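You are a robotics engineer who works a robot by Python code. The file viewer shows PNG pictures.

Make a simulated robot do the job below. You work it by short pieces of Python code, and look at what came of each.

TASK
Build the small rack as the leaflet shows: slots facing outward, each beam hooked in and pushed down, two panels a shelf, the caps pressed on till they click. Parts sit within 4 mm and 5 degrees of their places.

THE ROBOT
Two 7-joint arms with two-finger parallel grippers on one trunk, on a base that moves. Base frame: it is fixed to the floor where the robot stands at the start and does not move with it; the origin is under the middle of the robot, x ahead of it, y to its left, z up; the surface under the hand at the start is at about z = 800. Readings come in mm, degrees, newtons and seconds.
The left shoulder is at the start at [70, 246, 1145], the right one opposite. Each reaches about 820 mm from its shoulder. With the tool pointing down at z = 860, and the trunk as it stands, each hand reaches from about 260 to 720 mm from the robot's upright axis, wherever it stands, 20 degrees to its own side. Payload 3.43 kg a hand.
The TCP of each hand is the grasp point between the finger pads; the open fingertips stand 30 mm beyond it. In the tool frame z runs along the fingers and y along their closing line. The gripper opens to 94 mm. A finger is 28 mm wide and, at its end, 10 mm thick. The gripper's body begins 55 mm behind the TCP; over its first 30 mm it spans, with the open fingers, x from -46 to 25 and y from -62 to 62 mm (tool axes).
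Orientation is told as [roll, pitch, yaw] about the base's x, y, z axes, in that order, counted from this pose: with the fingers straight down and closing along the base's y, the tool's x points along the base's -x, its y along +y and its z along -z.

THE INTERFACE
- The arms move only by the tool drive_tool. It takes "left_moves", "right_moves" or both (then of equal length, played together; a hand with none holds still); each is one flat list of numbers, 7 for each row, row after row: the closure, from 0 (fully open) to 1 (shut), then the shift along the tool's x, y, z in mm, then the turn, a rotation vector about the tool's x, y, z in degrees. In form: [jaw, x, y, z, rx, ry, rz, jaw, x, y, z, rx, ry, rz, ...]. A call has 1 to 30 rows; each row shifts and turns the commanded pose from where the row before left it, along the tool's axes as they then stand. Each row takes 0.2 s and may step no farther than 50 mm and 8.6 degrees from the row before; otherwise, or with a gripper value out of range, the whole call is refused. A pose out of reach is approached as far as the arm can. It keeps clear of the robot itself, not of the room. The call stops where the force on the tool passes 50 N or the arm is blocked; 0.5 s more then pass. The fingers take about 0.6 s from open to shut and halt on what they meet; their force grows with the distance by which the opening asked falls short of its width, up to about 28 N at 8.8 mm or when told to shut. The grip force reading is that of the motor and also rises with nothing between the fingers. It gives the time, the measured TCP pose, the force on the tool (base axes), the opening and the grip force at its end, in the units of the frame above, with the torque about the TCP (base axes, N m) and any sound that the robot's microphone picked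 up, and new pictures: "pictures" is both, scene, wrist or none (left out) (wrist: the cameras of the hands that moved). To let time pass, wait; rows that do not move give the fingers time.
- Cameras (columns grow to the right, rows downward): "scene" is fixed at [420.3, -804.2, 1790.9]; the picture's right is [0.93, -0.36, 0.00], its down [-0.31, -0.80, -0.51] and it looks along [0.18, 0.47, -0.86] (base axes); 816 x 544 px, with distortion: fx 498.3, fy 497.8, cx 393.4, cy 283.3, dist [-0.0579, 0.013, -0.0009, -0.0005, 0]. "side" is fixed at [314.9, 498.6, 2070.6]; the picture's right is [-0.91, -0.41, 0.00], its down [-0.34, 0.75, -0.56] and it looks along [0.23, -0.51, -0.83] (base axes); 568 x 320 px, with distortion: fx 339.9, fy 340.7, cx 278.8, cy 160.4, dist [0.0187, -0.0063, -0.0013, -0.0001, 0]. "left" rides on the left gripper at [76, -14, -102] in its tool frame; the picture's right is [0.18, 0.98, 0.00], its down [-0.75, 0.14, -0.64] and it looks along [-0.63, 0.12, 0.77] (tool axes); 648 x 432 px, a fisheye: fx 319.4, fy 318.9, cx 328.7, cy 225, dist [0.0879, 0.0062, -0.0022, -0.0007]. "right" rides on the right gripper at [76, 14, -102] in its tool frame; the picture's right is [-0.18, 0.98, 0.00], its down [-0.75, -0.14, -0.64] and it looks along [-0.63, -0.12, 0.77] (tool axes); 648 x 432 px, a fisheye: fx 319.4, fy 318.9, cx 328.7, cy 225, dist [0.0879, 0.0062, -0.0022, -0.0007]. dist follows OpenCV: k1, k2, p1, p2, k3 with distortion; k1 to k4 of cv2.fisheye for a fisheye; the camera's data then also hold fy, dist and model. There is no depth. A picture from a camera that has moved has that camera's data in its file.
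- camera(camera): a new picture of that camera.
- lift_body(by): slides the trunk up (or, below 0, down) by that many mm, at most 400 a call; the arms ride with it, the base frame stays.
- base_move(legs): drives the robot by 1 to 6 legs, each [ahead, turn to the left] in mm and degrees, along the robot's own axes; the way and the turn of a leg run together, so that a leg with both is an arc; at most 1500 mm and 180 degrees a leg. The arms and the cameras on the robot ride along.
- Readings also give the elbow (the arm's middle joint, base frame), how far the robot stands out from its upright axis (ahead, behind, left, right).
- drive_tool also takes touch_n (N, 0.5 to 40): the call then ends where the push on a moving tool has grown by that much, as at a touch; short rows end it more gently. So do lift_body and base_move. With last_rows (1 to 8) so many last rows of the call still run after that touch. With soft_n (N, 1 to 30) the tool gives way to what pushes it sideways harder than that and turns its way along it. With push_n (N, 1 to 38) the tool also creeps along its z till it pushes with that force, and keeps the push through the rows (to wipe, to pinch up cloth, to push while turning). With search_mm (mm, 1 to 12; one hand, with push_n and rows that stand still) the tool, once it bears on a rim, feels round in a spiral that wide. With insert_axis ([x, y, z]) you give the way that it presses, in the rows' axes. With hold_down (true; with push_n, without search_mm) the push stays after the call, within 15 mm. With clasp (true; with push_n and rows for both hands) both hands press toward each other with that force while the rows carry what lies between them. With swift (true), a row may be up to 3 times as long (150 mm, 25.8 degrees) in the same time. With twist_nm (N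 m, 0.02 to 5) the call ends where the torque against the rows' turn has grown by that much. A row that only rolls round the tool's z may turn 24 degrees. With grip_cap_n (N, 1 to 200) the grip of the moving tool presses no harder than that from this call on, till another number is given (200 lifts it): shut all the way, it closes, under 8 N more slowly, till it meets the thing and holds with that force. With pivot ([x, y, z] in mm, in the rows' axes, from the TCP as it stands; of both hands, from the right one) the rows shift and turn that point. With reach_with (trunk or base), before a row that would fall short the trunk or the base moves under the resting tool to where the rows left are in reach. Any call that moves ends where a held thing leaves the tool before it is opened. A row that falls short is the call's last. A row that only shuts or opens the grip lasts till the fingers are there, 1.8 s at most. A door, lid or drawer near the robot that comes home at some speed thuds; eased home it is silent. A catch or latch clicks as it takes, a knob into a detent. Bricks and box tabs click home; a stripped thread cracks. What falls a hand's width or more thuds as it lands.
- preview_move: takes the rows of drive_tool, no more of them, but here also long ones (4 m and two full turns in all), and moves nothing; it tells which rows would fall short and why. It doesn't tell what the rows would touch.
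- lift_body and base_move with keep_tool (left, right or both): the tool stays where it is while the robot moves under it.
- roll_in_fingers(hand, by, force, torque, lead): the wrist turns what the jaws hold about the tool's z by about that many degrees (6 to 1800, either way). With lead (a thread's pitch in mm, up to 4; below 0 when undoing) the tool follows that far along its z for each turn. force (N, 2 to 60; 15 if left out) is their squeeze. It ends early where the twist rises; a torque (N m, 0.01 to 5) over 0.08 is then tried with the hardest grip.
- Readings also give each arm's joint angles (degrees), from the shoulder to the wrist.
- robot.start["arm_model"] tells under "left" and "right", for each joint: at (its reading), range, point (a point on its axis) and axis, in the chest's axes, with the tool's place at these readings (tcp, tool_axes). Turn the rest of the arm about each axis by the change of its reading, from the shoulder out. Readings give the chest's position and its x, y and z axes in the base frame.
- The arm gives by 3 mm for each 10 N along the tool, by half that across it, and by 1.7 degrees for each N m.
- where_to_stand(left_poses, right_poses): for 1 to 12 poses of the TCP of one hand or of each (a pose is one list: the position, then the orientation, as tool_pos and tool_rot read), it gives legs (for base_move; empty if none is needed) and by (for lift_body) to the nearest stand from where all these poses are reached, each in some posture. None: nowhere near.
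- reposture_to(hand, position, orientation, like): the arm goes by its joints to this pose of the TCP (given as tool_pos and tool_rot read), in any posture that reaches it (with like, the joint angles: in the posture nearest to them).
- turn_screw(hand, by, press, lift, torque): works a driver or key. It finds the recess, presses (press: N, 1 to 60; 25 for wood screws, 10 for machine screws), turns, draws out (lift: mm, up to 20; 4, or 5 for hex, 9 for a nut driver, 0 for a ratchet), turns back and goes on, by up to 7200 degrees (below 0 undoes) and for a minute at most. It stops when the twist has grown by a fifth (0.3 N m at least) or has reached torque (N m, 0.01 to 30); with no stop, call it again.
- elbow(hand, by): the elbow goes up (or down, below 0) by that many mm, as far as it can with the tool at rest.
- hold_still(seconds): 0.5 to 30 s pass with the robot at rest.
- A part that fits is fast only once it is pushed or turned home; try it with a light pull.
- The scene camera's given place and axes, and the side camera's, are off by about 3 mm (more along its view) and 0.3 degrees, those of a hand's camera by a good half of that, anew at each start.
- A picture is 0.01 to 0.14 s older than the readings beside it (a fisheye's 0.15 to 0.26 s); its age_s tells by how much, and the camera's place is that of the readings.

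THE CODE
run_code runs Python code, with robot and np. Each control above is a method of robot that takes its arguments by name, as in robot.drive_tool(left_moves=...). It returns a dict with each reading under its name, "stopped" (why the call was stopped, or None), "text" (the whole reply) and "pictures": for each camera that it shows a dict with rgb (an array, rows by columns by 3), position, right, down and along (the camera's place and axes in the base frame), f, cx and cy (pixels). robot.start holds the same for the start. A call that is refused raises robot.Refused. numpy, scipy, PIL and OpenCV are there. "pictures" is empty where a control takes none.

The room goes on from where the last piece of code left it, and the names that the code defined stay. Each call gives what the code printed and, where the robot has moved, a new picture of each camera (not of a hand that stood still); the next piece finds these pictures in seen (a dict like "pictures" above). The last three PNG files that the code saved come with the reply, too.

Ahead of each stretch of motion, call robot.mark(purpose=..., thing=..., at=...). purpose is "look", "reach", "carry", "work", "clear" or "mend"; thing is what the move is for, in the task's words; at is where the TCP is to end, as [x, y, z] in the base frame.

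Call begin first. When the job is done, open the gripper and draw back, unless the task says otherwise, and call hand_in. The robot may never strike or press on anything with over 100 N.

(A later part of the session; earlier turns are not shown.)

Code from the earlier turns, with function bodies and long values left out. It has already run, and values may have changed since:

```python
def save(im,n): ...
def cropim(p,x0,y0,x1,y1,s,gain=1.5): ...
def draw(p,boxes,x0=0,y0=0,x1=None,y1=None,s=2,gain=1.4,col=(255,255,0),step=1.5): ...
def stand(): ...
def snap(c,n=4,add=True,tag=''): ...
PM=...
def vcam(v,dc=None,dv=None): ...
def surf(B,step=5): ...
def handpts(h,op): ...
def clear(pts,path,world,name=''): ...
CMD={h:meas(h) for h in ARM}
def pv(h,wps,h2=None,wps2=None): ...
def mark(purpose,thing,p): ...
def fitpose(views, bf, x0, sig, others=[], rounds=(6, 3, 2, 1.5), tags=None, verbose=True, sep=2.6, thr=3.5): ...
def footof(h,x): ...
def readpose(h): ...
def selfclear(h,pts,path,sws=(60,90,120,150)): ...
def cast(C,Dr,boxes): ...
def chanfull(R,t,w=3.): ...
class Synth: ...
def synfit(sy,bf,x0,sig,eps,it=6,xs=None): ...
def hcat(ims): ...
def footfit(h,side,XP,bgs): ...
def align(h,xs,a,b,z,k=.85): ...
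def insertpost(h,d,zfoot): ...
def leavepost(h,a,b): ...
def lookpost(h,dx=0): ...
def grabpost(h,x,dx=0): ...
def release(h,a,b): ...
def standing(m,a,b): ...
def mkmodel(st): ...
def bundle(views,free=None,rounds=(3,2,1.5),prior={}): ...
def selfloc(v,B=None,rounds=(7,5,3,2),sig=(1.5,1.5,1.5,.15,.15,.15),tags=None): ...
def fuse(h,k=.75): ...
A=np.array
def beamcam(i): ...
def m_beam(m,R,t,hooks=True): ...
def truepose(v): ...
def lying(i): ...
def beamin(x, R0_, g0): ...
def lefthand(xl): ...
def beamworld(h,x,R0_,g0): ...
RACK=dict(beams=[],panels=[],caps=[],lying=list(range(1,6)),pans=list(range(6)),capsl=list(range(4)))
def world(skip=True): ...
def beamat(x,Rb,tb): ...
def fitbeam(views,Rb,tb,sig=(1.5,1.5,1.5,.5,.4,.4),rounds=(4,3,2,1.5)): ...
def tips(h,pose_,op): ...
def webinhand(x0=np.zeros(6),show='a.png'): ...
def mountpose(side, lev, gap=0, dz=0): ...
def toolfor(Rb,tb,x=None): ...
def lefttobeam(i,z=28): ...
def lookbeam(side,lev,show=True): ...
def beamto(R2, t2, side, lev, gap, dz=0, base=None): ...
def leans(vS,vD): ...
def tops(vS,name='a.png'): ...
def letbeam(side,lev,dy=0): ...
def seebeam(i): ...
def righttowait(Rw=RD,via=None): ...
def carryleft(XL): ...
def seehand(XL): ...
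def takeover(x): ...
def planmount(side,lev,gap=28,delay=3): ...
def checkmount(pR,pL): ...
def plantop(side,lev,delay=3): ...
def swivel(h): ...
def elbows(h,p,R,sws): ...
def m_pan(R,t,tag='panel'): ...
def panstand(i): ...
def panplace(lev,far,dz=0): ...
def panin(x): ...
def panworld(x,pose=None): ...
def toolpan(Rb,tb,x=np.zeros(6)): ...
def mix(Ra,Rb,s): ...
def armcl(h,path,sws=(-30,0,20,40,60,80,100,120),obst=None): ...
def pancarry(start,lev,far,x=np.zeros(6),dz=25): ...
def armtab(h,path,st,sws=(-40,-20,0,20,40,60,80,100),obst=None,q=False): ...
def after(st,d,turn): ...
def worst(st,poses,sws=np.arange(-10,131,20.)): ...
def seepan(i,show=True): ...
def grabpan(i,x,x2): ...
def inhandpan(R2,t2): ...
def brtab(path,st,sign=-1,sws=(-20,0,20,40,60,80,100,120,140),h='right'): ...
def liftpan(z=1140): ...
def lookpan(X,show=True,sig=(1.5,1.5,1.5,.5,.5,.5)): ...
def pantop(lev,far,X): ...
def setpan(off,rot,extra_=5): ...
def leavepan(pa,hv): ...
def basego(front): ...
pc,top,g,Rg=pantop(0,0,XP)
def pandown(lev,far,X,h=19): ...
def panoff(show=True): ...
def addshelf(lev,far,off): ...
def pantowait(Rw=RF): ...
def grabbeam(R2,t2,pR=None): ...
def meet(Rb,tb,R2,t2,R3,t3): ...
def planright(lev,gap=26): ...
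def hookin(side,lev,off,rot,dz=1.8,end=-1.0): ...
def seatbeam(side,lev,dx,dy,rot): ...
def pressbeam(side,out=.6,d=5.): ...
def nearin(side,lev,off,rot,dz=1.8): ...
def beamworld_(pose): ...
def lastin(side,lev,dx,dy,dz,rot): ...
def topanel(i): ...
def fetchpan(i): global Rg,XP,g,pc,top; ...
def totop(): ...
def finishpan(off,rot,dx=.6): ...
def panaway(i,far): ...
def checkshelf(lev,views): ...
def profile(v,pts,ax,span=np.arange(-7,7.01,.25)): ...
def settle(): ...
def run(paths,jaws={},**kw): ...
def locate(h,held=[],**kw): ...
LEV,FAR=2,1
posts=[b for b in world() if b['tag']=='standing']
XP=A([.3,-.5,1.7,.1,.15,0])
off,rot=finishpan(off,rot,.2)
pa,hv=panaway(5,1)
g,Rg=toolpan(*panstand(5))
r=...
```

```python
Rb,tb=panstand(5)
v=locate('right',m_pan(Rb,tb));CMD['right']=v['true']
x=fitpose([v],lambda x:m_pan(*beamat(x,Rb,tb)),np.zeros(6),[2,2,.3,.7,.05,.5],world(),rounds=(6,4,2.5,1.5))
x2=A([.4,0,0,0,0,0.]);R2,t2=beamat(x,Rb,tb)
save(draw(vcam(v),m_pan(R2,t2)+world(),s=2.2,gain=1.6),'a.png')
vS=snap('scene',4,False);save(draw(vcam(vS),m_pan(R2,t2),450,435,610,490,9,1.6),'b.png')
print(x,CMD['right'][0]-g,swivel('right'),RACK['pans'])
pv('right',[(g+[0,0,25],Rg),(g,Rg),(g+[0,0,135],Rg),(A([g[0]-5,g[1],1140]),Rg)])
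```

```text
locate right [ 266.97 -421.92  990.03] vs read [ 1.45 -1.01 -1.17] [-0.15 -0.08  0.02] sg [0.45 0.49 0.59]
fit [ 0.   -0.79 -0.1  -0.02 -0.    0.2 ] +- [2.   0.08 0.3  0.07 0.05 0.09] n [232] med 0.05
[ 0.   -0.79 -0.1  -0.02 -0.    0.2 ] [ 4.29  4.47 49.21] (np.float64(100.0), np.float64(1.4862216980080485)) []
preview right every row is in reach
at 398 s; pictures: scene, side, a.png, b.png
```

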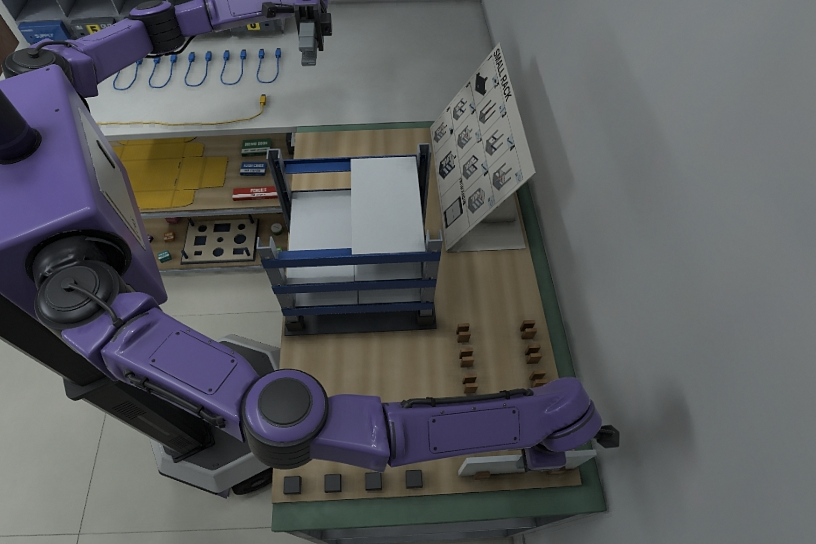

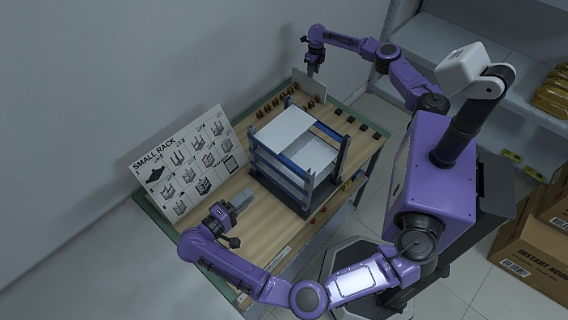

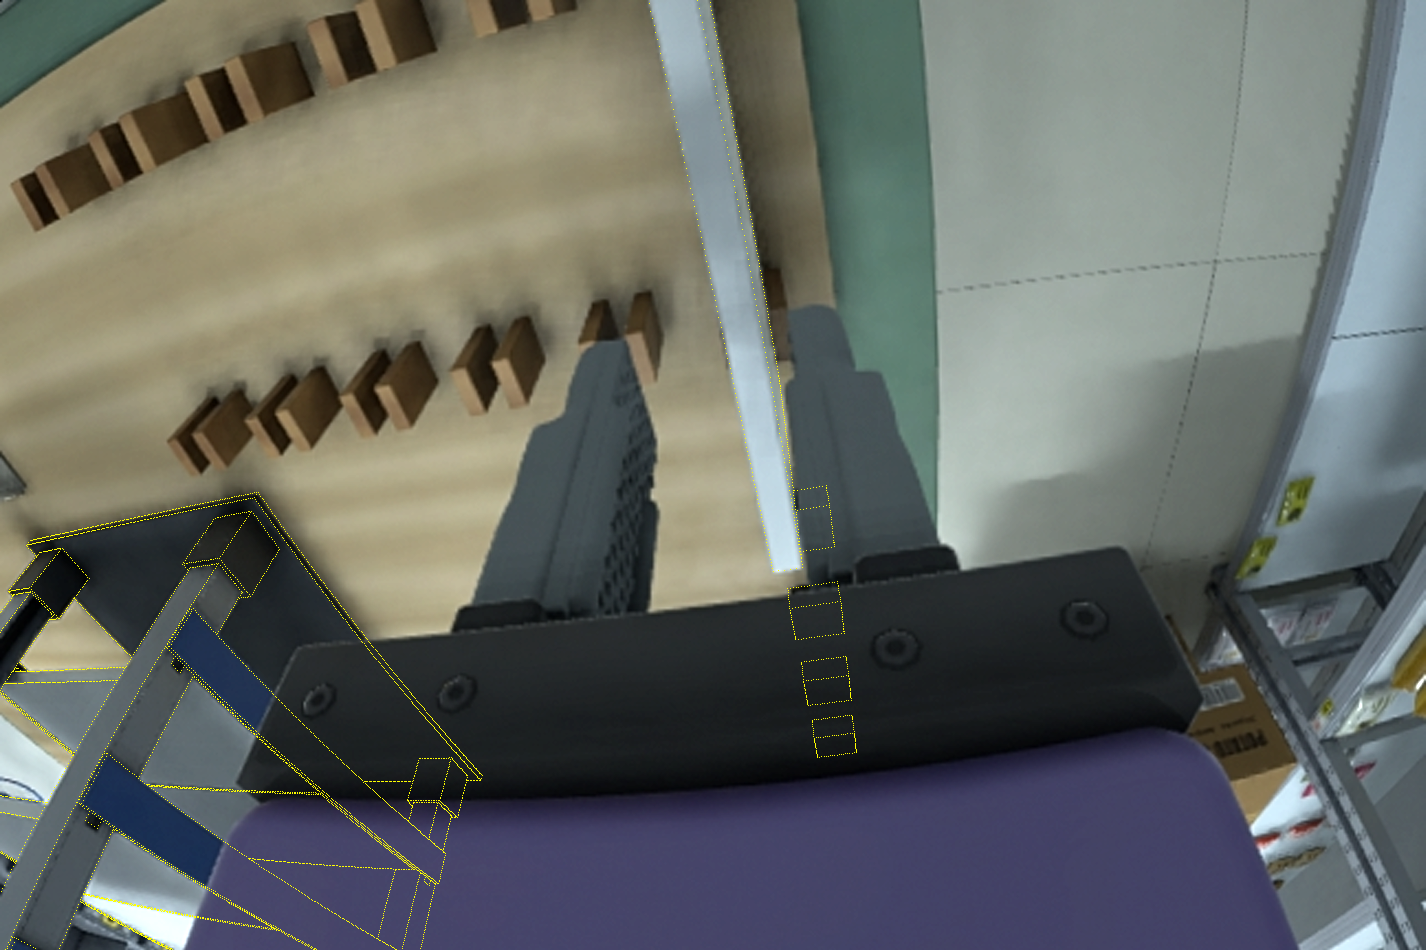

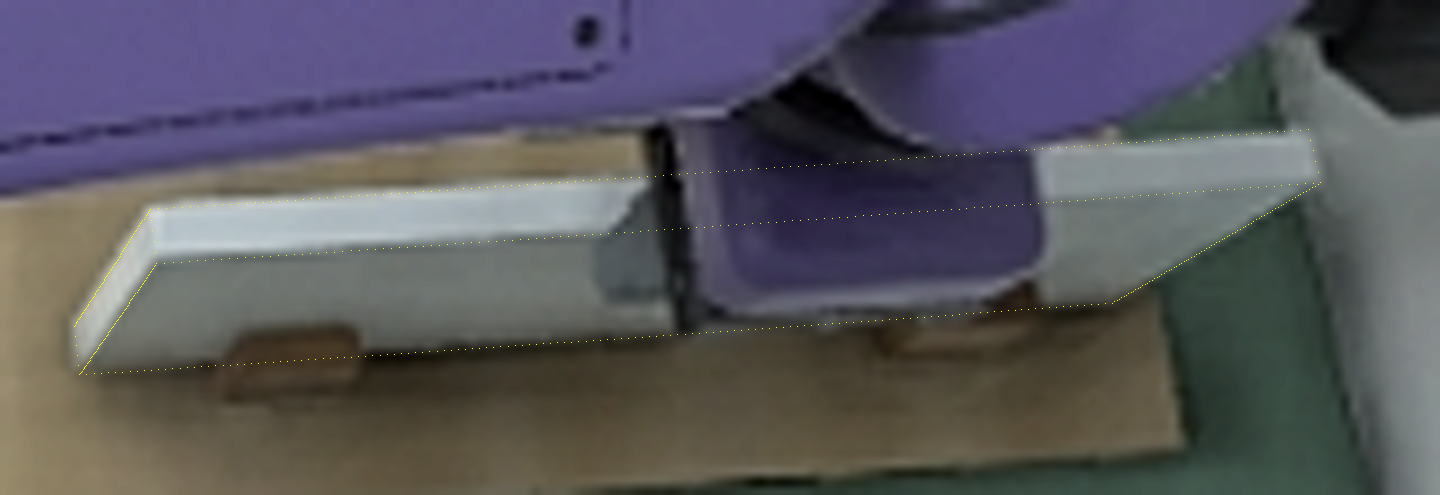

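```python
LEV,FAR=2,0
x2=A([0.,0,0,0,0,0]);x[1]=-.5
print(fetchpan(5))
armtab('right',pc[8::3]+[pc[-1],(g,Rg)],stand(),sws=(80,100,120,140,160),obst=posts)
```

```text
R t=400.6 p=[ 261.5 -424.7  940.4] err=[-1.2  2.3 -0.4] rot=[ 0.02  0.2  -0.07] F=[-0.3  0.4 -0.4] M=[ 0.01 -0.07  0.07] op=9.5 g=28.2 q=[  81   59   80   39  -52  -89 -150] el=[ -65. -413. 1211.]
   >> left_mean force: [-0.27, 0.23, -0.32]
   >> right_mean force: [0.0, 0.04, 0.3]
locate right [ 261.67 -426.6   940.21] vs read [ 0.45 -0.94 -0.82] [-0.05 -0.04 -0.04] sg [0.51 0.48 0.62]
in hand [ 1.01  0.38 -0.61  0.08  0.1  -0.15]
R t=403.0 p=[ 258.9 -427.5 1138.6] err=[ 2.2 -0.9 -1.4] rot=[ 0.1   0.1  -0.12] F=[ 0.2 -0.5 -1.1] M=[-0.02  0.03 -0.03] op=9.5 g=28.0 q=[ 105   63   82   45  -47 -122 -132] el=[ -76. -432. 1280.]
R t=405.6 p=[  51.7 -524.9 1140.2] err=[ 0.2 -1.  -0.5] rot=[ 0.04 -0.02 -0.06] F=[ 0.5 -0.3 -1.3] M=[0.01 0.04 0.  ] op=9.5 g=27.8 q=[ 105   63   82   45  -47 -122 -132] el=[-283. -531. 1279.]
leg -231.06980949025558 -0.28264535816039427 stand [-689.3 -177.6   24.7 1245.5] None
clear panel 21 {}
clear hand 21 {'standing': (20.1, 15, [-25.0, -62.0, -55.0])}
[-121.68  -25.76 1155.  ] [-131.68  -25.76 1088.9 ] 21
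clear hand down 6 {}
preview right every row is in reach
True
[  14 -274 1199]  189/ 32/278  189/ 47/272  189/ 32/251  189/ 21/225  189/ 16/193
[ -28 -168 1201]  128/ 21/245  129/ 36/242  129/ 40/223  129/ 29/198  129/ 21/167
[ -71  -86 1195]  102/ 18/217  113/ 26/217  114/ 37/201  114/ 37/174  114/ 24/144
[-113  -36 1176]   99/ 24/196  109/ 23/200  121/ 31/190  126/ 31/162  126/ 17/130
[-122  -26 1155]   97/ 27/191  103/ 24/198  115/ 29/190  125/ 28/161  127/ 15/129
[-122  -26 1155]   97/ 27/191  103/ 24/198  115/ 29/190  125/ 28/161  127/ 15/129
[-132  -26 1089]  102/ 27/182   95/ 21/193  102/ 25/191  116/ 23/165  130/ 10/130
at 406 s; pictures: scene, right, left, side
```

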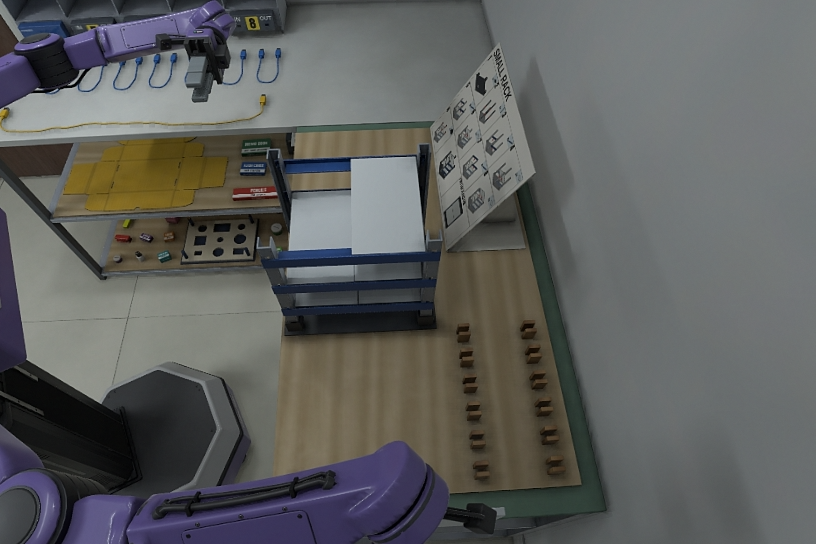

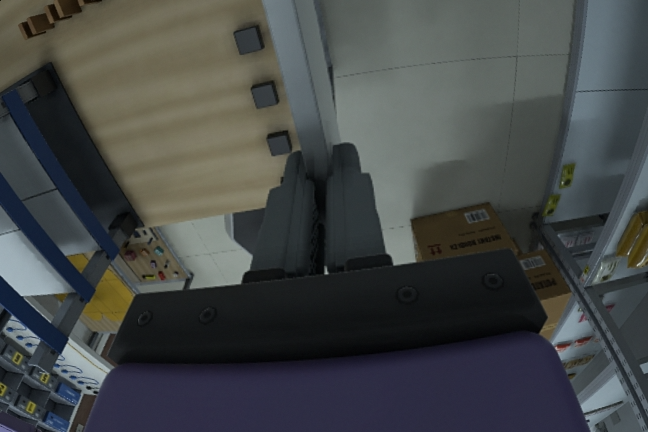

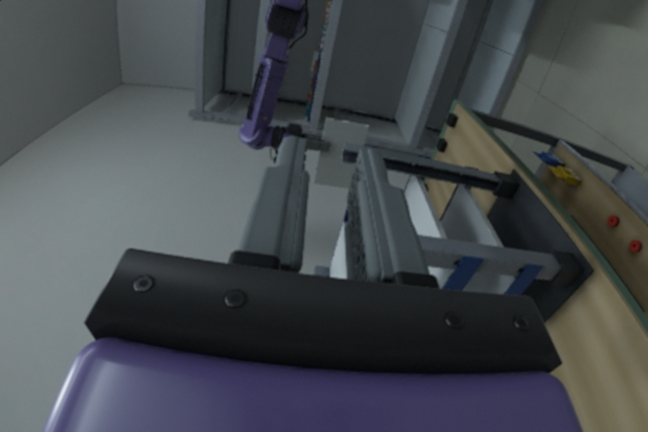

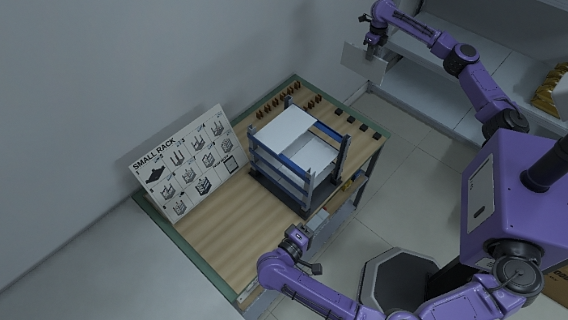

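```python
Xs,o=totop();print(Xs,XP)
```

```text
R t=410.1 p=[-122.9  -25.7 1154.6] err=[-1.2  0.1 -0.4] rot=[ 0.2   0.1  -0.02] F=[ 0.6  0.  -1.4] M=[-0.02  0.09 -0.02] op=9.5 g=28.5 q=[ 105   18   60  108 -113 -136  -99] el=[-245. -313. 1311.]
(np.float64(116.0), np.float64(1.2690002499978081))
locate right [-122.94  -25.97 1156.32] vs read [ 0.17 -0.91  1.23] [-0.07 -0.22 -0.02] sg [0.23 0.39 0.29]
fit [-0.38  0.87 -1.63  0.14  0.44  0.08] +- [0.15 0.35 0.48 0.12 0.3  0.13] n [220, 39] med 0.05
in hand seen [ 1.86 -1.64 -0.96  0.44  0.18  0.14] assumed [ 1.01  0.   -0.61  0.    0.1   0.  ]
off [ 8.33  0.66 65.89] [0.34 0.33 0.15] tool off [-1.25 -0.21  1.32]
[ 1.86 -1.64 -0.96  0.44  0.18  0.14] [ 1.01  0.   -0.61  0.    0.1   0.  ]
at 410 s; pictures: scene, right, side
```

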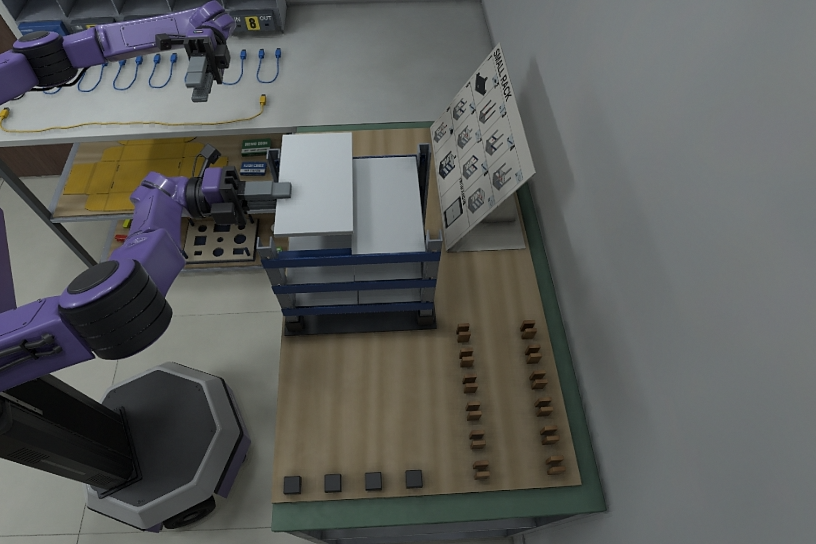

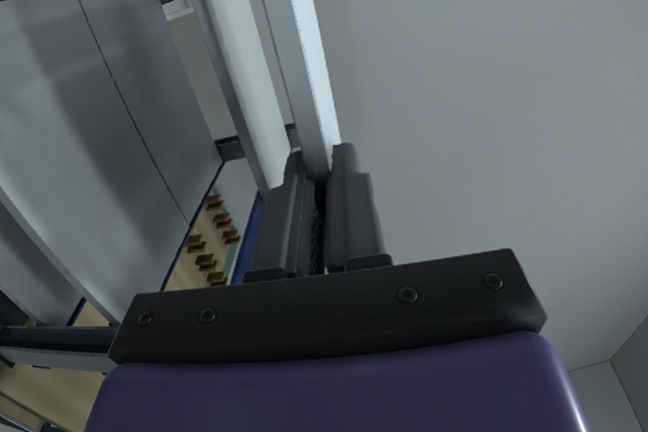

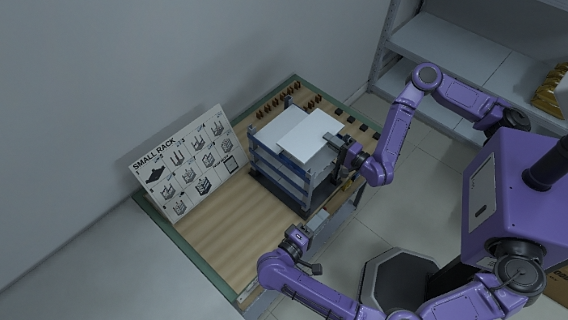

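```python
XP=A([1.4,-.4,-.8,.1,.13,.05])
pd=pandown(LEV,FAR,XP);clear(surf(m_pan(*panin(XP))),pd,world(),'panel');clear(handpts('right',10),pd,world(),'hand')
r=run({'right':pd});print(swivel('right'))
off,rot=panoff();print(off,rot)
```

```text
clear panel 5 {'standing': (6.0, 4, [137.0, -5.0, 6.0]), 'mweb': (9.0, 4, [-84.0, -5.0, 22.0]), 'shelf': (9.2, 4, [-84.0, -6.0, 131.0]), 'mledge': (18.8, 4, [122.0, -5.0, 6.0]), 'mhook': (23.9, 4, [132.0, -5.0, 6.0]), 'mstem': (23.8, 4, [-84.0, -5.0, 7.0])}
clear hand 5 {}
R t=411.4 p=[-128.9  -25.1 1104.7] err=[-0.4  1.  -3.6] rot=[-0.25 -0.1   0.02] F=[-0.1 -0.1 -3.2] M=[-0.03  0.09  0.01] op=9.5 g=28.8 q=[ 100   15   56  105 -114 -138  -93] el=[-242. -298. 1282.]
(np.float64(116.0), np.float64(1.3114145445154588))
locate right [-127.99  -25.86 1106.93] vs read [ 0.95 -1.1   1.51] [ 0.05 -0.04 -0.17] sg [0.23 0.33 0.2 ]
fit [-1.   -0.18 -1.12 -0.08  0.11  0.09] +- [0.25 0.36 0.47 0.13 0.29 0.18] n [126, 41] med 0.03
in hand seen [ 1.21 -1.47 -1.76  0.21  0.22 -0.03] assumed [ 1.4  -0.4  -0.8   0.1   0.13  0.05]
seen off [ 2.55  0.09 16.4 ] [-0.33  0.02 -0.01] 
kin off [ 3.55  0.27 17.52] [-0.25 -0.09 -0.09] 
read off [ 2.52  1.39 15.99] [-0.3  -0.06  0.08]
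[ 2.75  0.41 16.75] [-0.29 -0.03 -0.05]
at 411 s; pictures: scene, right, side, b.png, c.png, a.png
```

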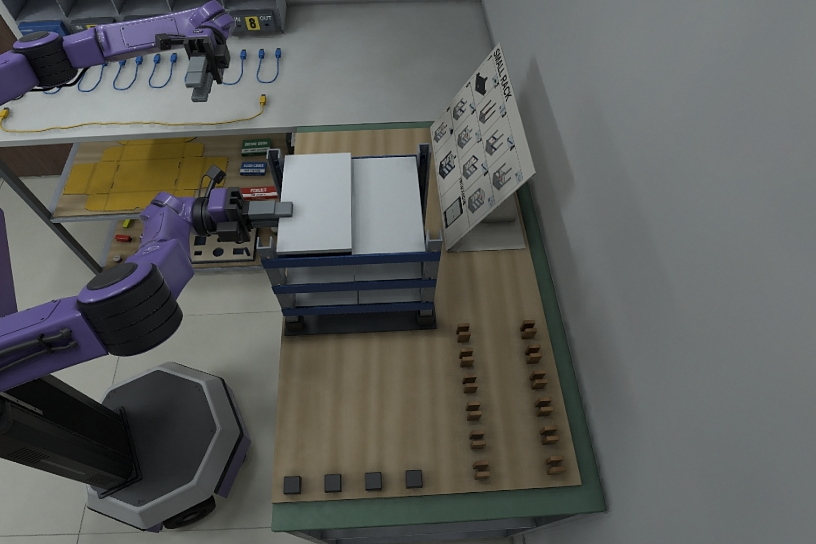

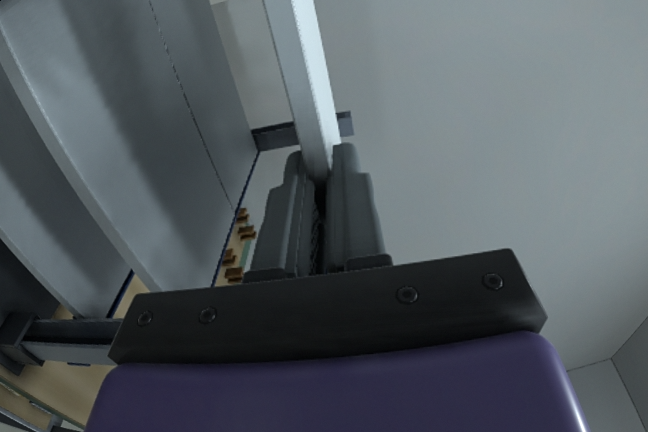

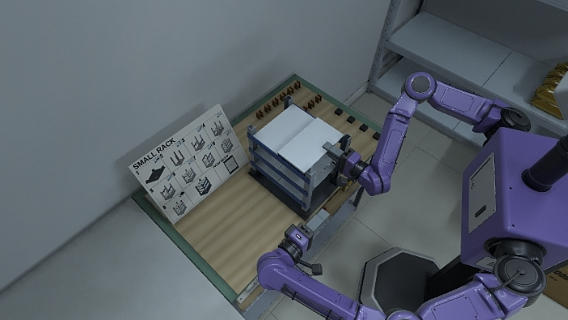

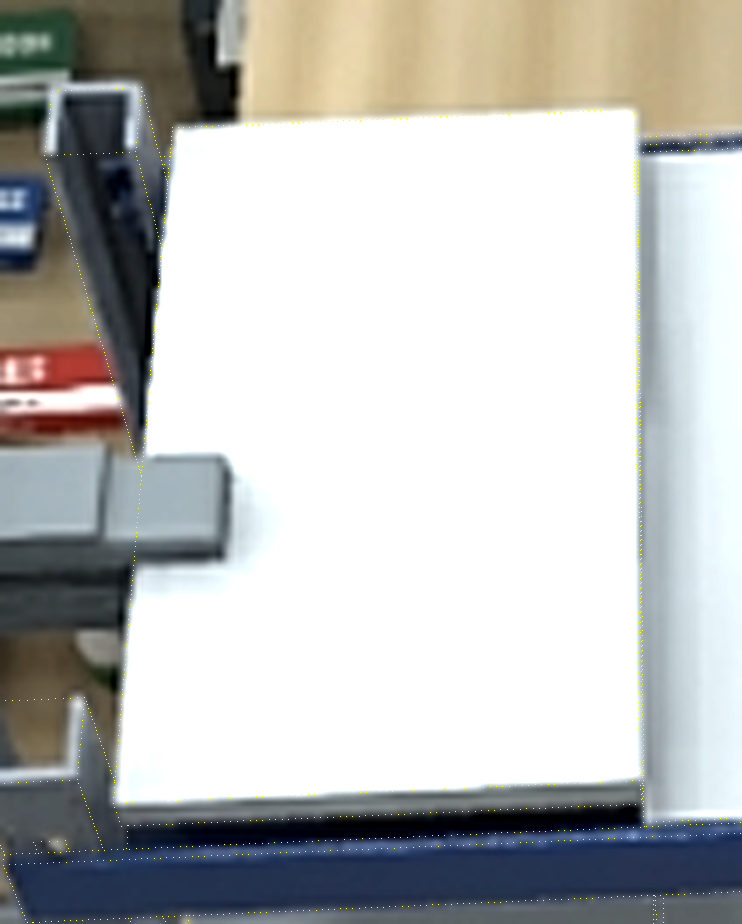

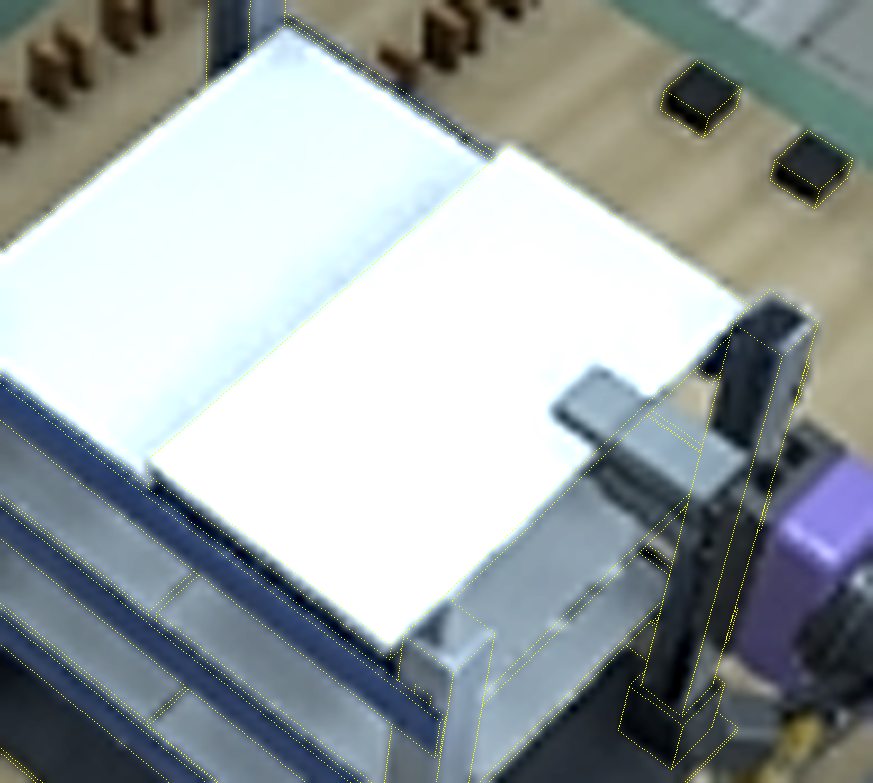

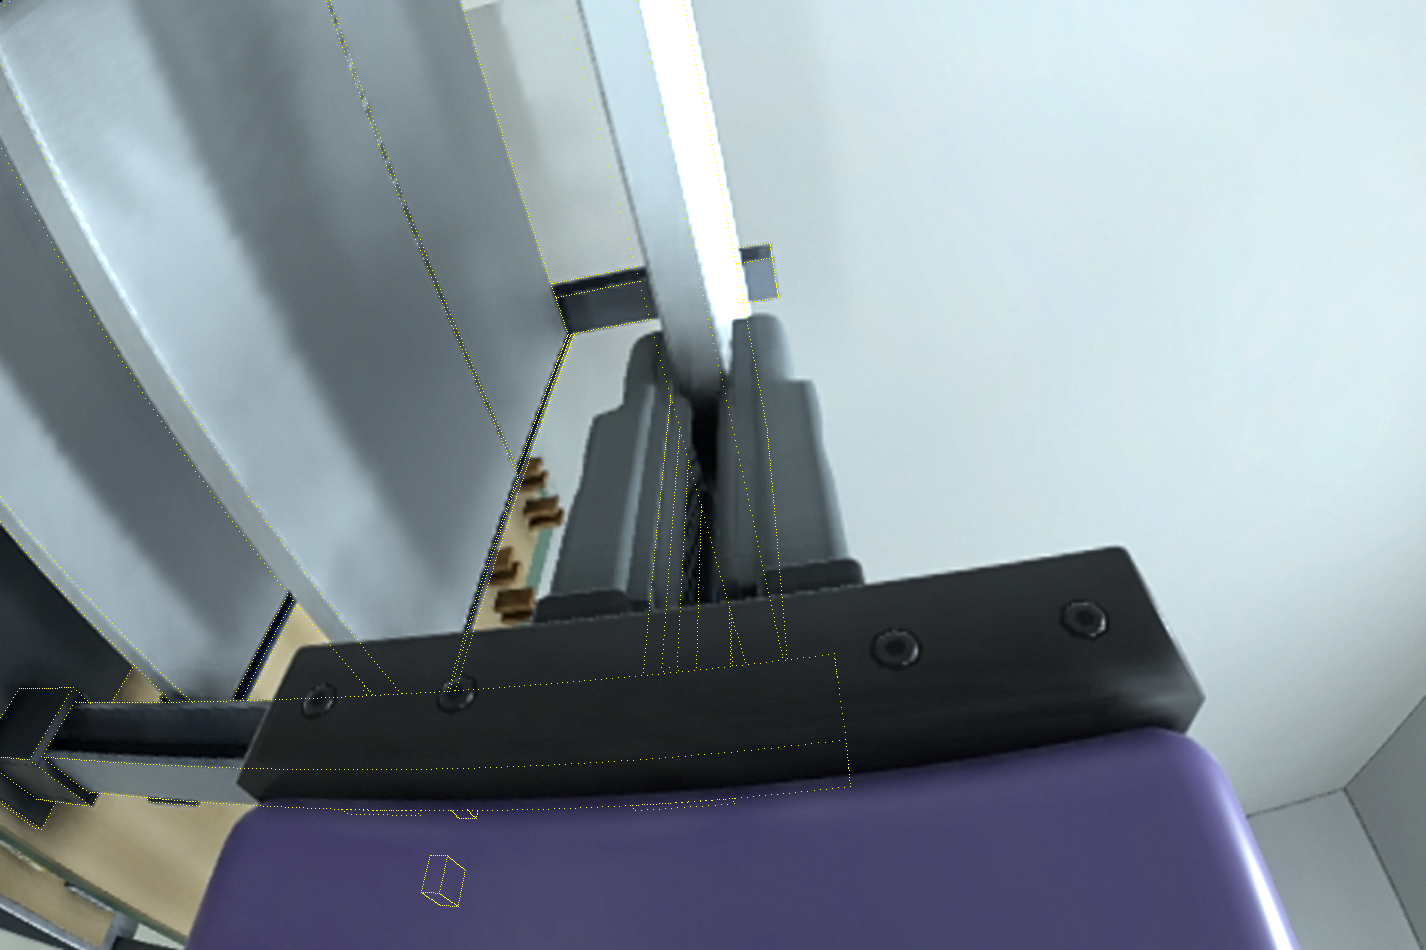

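```python
off,rot=finishpan(A(off)+[0,-.4,0],rot,.6)
```

```text
R t=413.6 p=[-133.   -26.9 1087.9] err=[-1.7 -0.2  0. ] rot=[ 0.1  -0.03  0.07] F=[ 0.2 -0.3  2. ] M=[0.01 0.08 0.02] op=9.5 g=28.6 q=[  97   14   56  104 -114 -140  -91] el=[-246. -295. 1274.]
   >> stopped in row 9 (right hand): the force on the tool changed by as much as was asked; the commanded pose now lies on the row's line, as far along as the tool got
sank 16.509735548564777 expected 16.746067890455265
locate right [-132.19  -27.72 1089.35] vs read [ 1.04 -0.94  0.44] [ 0.    0.05 -0.18] sg [0.21 0.32 0.19]
fit [-0.68  0.    0.17  0.   -0.01  0.  ] +- [0.39 1.   1.17 0.39 0.4  0.23] n [23, 0] med 0.04
in hand seen [ 1.4  -0.23 -1.48  0.09  0.14  0.05] assumed [ 1.4  -0.4  -0.8   0.1   0.13  0.05]
seen off [-1.34 -1.58  0.26] [ 0.1  -0.02 -0.07] 
kin off [-0.66 -1.59  0.09] [ 0.1  -0.01 -0.08] 
read off [-1.78 -0.62 -0.34] [ 0.1  -0.06  0.1 ]
[-1.25 -1.39  0.04] [ 0.1  -0.01 -0.08]
at 414 s; pictures: scene, right, side, b.png, c.png, a.png
```

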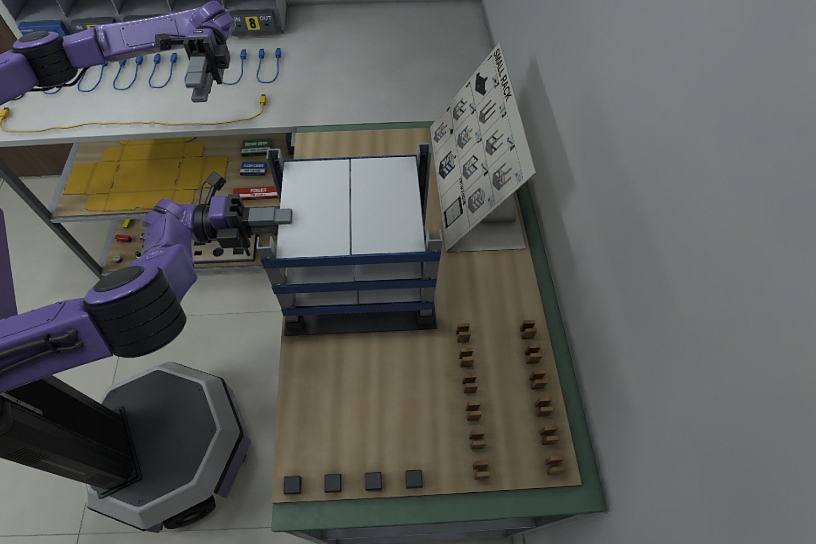

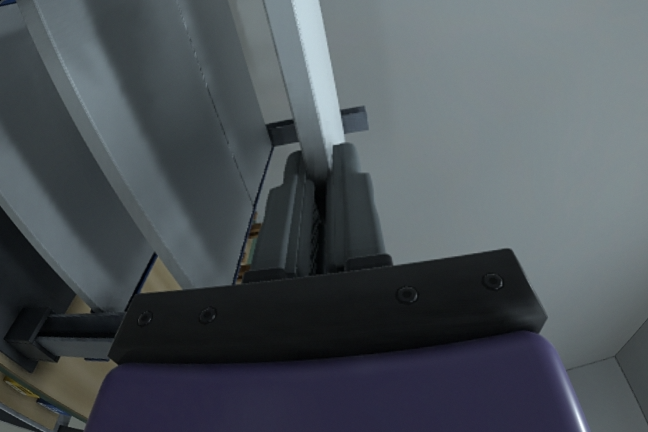

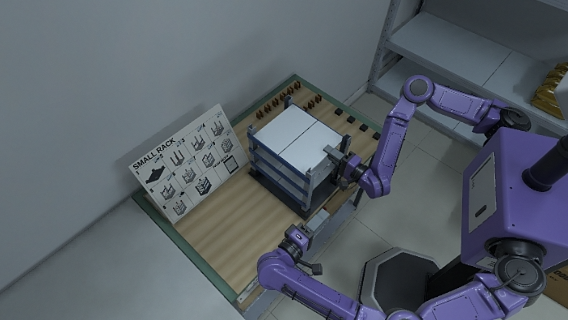

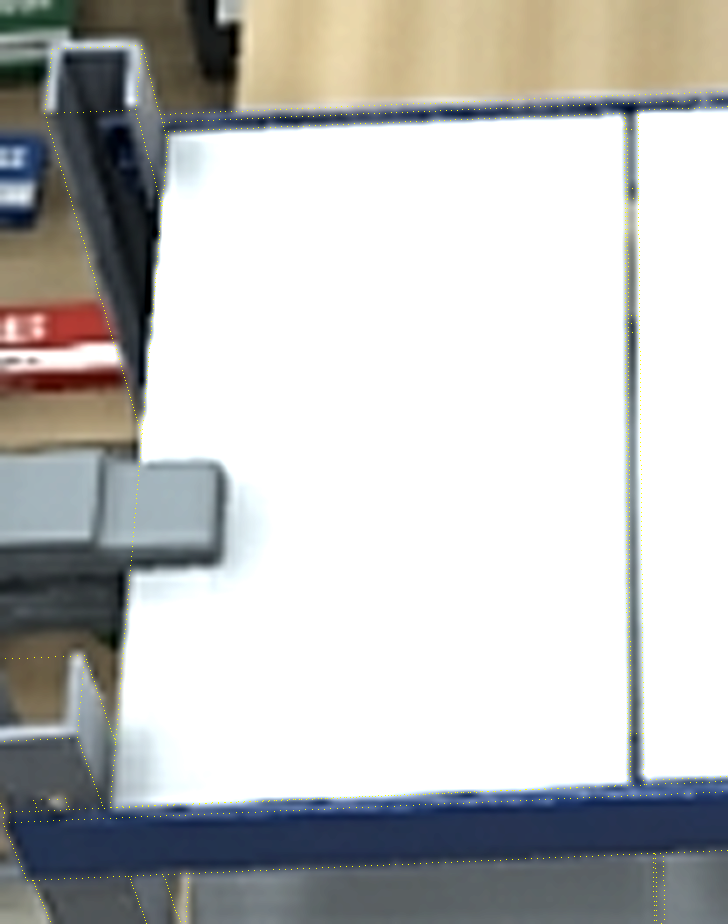

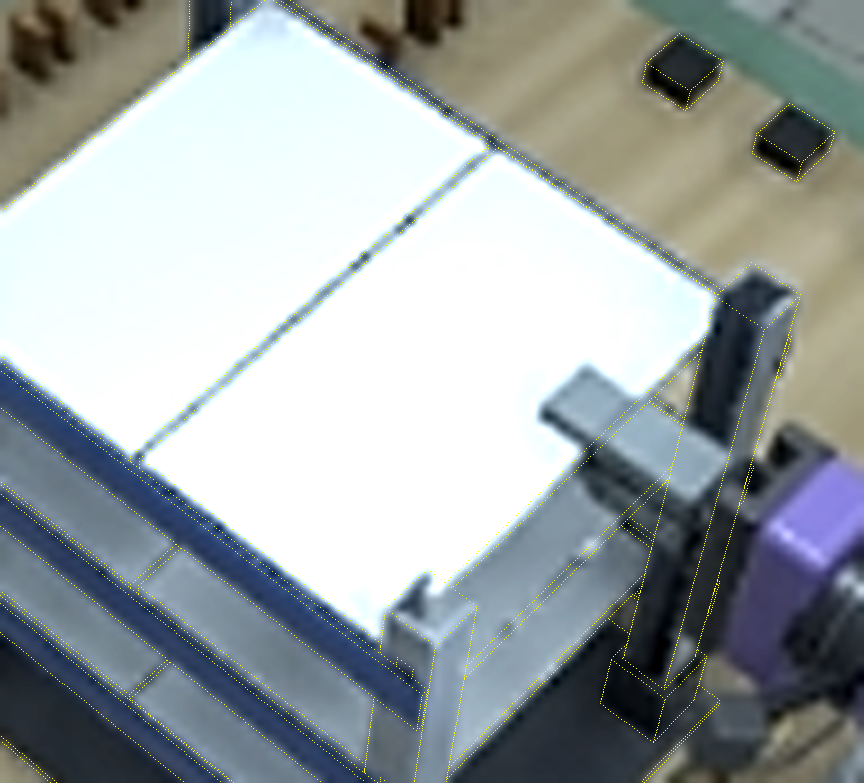

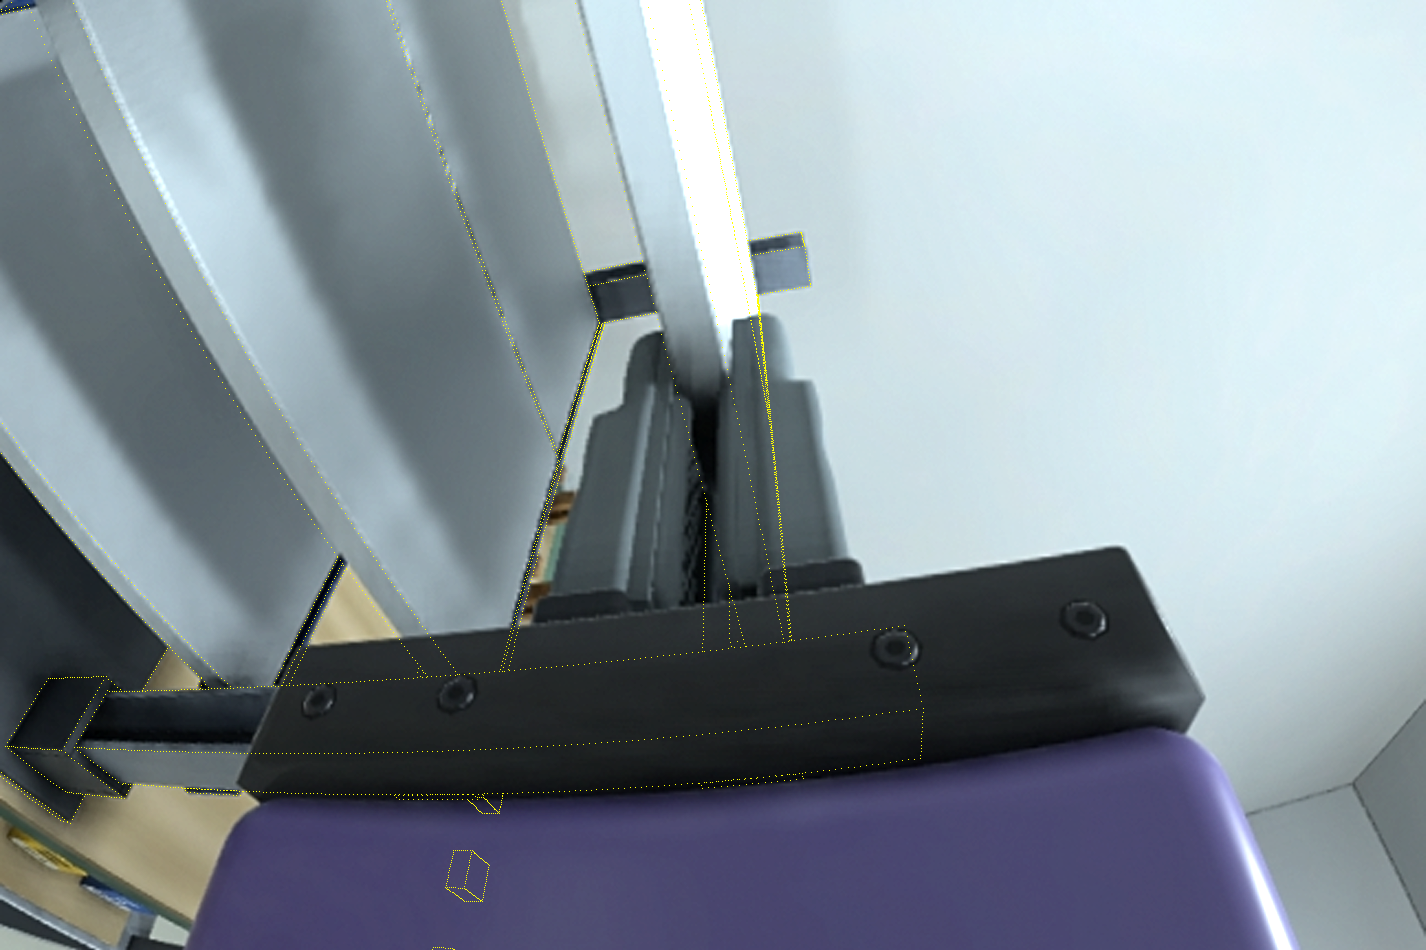

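```python
addshelf(LEV,FAR,off)
import os,glob
print([(f,os.path.getsize(f)) for f in glob.glob('*.png')])
print({k:round(float(v),2) for k,v in PM.items()});print({k:(v if k not in('beams','panels') else len(v)) for k,v in RACK.items() if k not in ('posts',)})
vS=snap('scene',8,False);save(cropim(vS['p'],425,35,545,255,5,1.5),'a.png');save(cropim(vS['p'],275,462,435,505,9,2.2),'b.png')
```

```text
[('a.png', 918619), ('c.png', 455136), ('b.png', 239083)]
{'z0': 808.96, 'cx': 0.39, 'cy': -0.18, 'yaw': -0.19, 'pl': 329.86, 'pw': 249.37, 'pt': 5.01, 'sx': 140.14, 'sy': 100.19, 'so': 31.64, 'si': 24.35, 'sh': 45.06, 'ux': -157.03, 'uy': -185.59, 'up': 58.05, 'ul': 309.89, 'uw': 23.88, 'ud': 23.6, 's1': 94.98, 'sp': 90.04, 'sl': 19.51, 'sw': 7.64, 'uyaw': -0.1, 'bx': -7.36, 'by': 181.97, 'bp': 57.97, 'bl': 304.0, 'bw': 26.0, 'bt': 3.0, 'fl': 250.0, 'fh': 25.0, 'fy': -1.0, 'ft': 4.0, 'byaw': -0.19, 'hx': 140.0, 'hy': 1.0, 'hw': 4.0, 'qx': 178.32, 'qy': -145.59, 'qp': 56.04, 'ql': 220.65, 'qh': 124.36, 'qt': 9.74, 'qyaw': -0.13, 'cpx': -132.88, 'cpy': -432.53, 'cpp': 74.95, 'cw': 29.88, 'ch': 15.69, 'FLx': 0.04, 'FLy': -0.16, 'NLx': 0.08, 'NLy': -0.59, 'FRx': 0.19, 'FRy': 0.18, 'NRx': 0.07, 'NRy': -0.12, 'tipx': 13.88, 'tipy': 48.06, 'tipz': 29.74}
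{'beams': 6, 'panels': 6, 'caps': [], 'lying': [], 'pans': [], 'capsl': [0, 1, 2, 3]}
at 414 s; pictures: a.png, b.png
```

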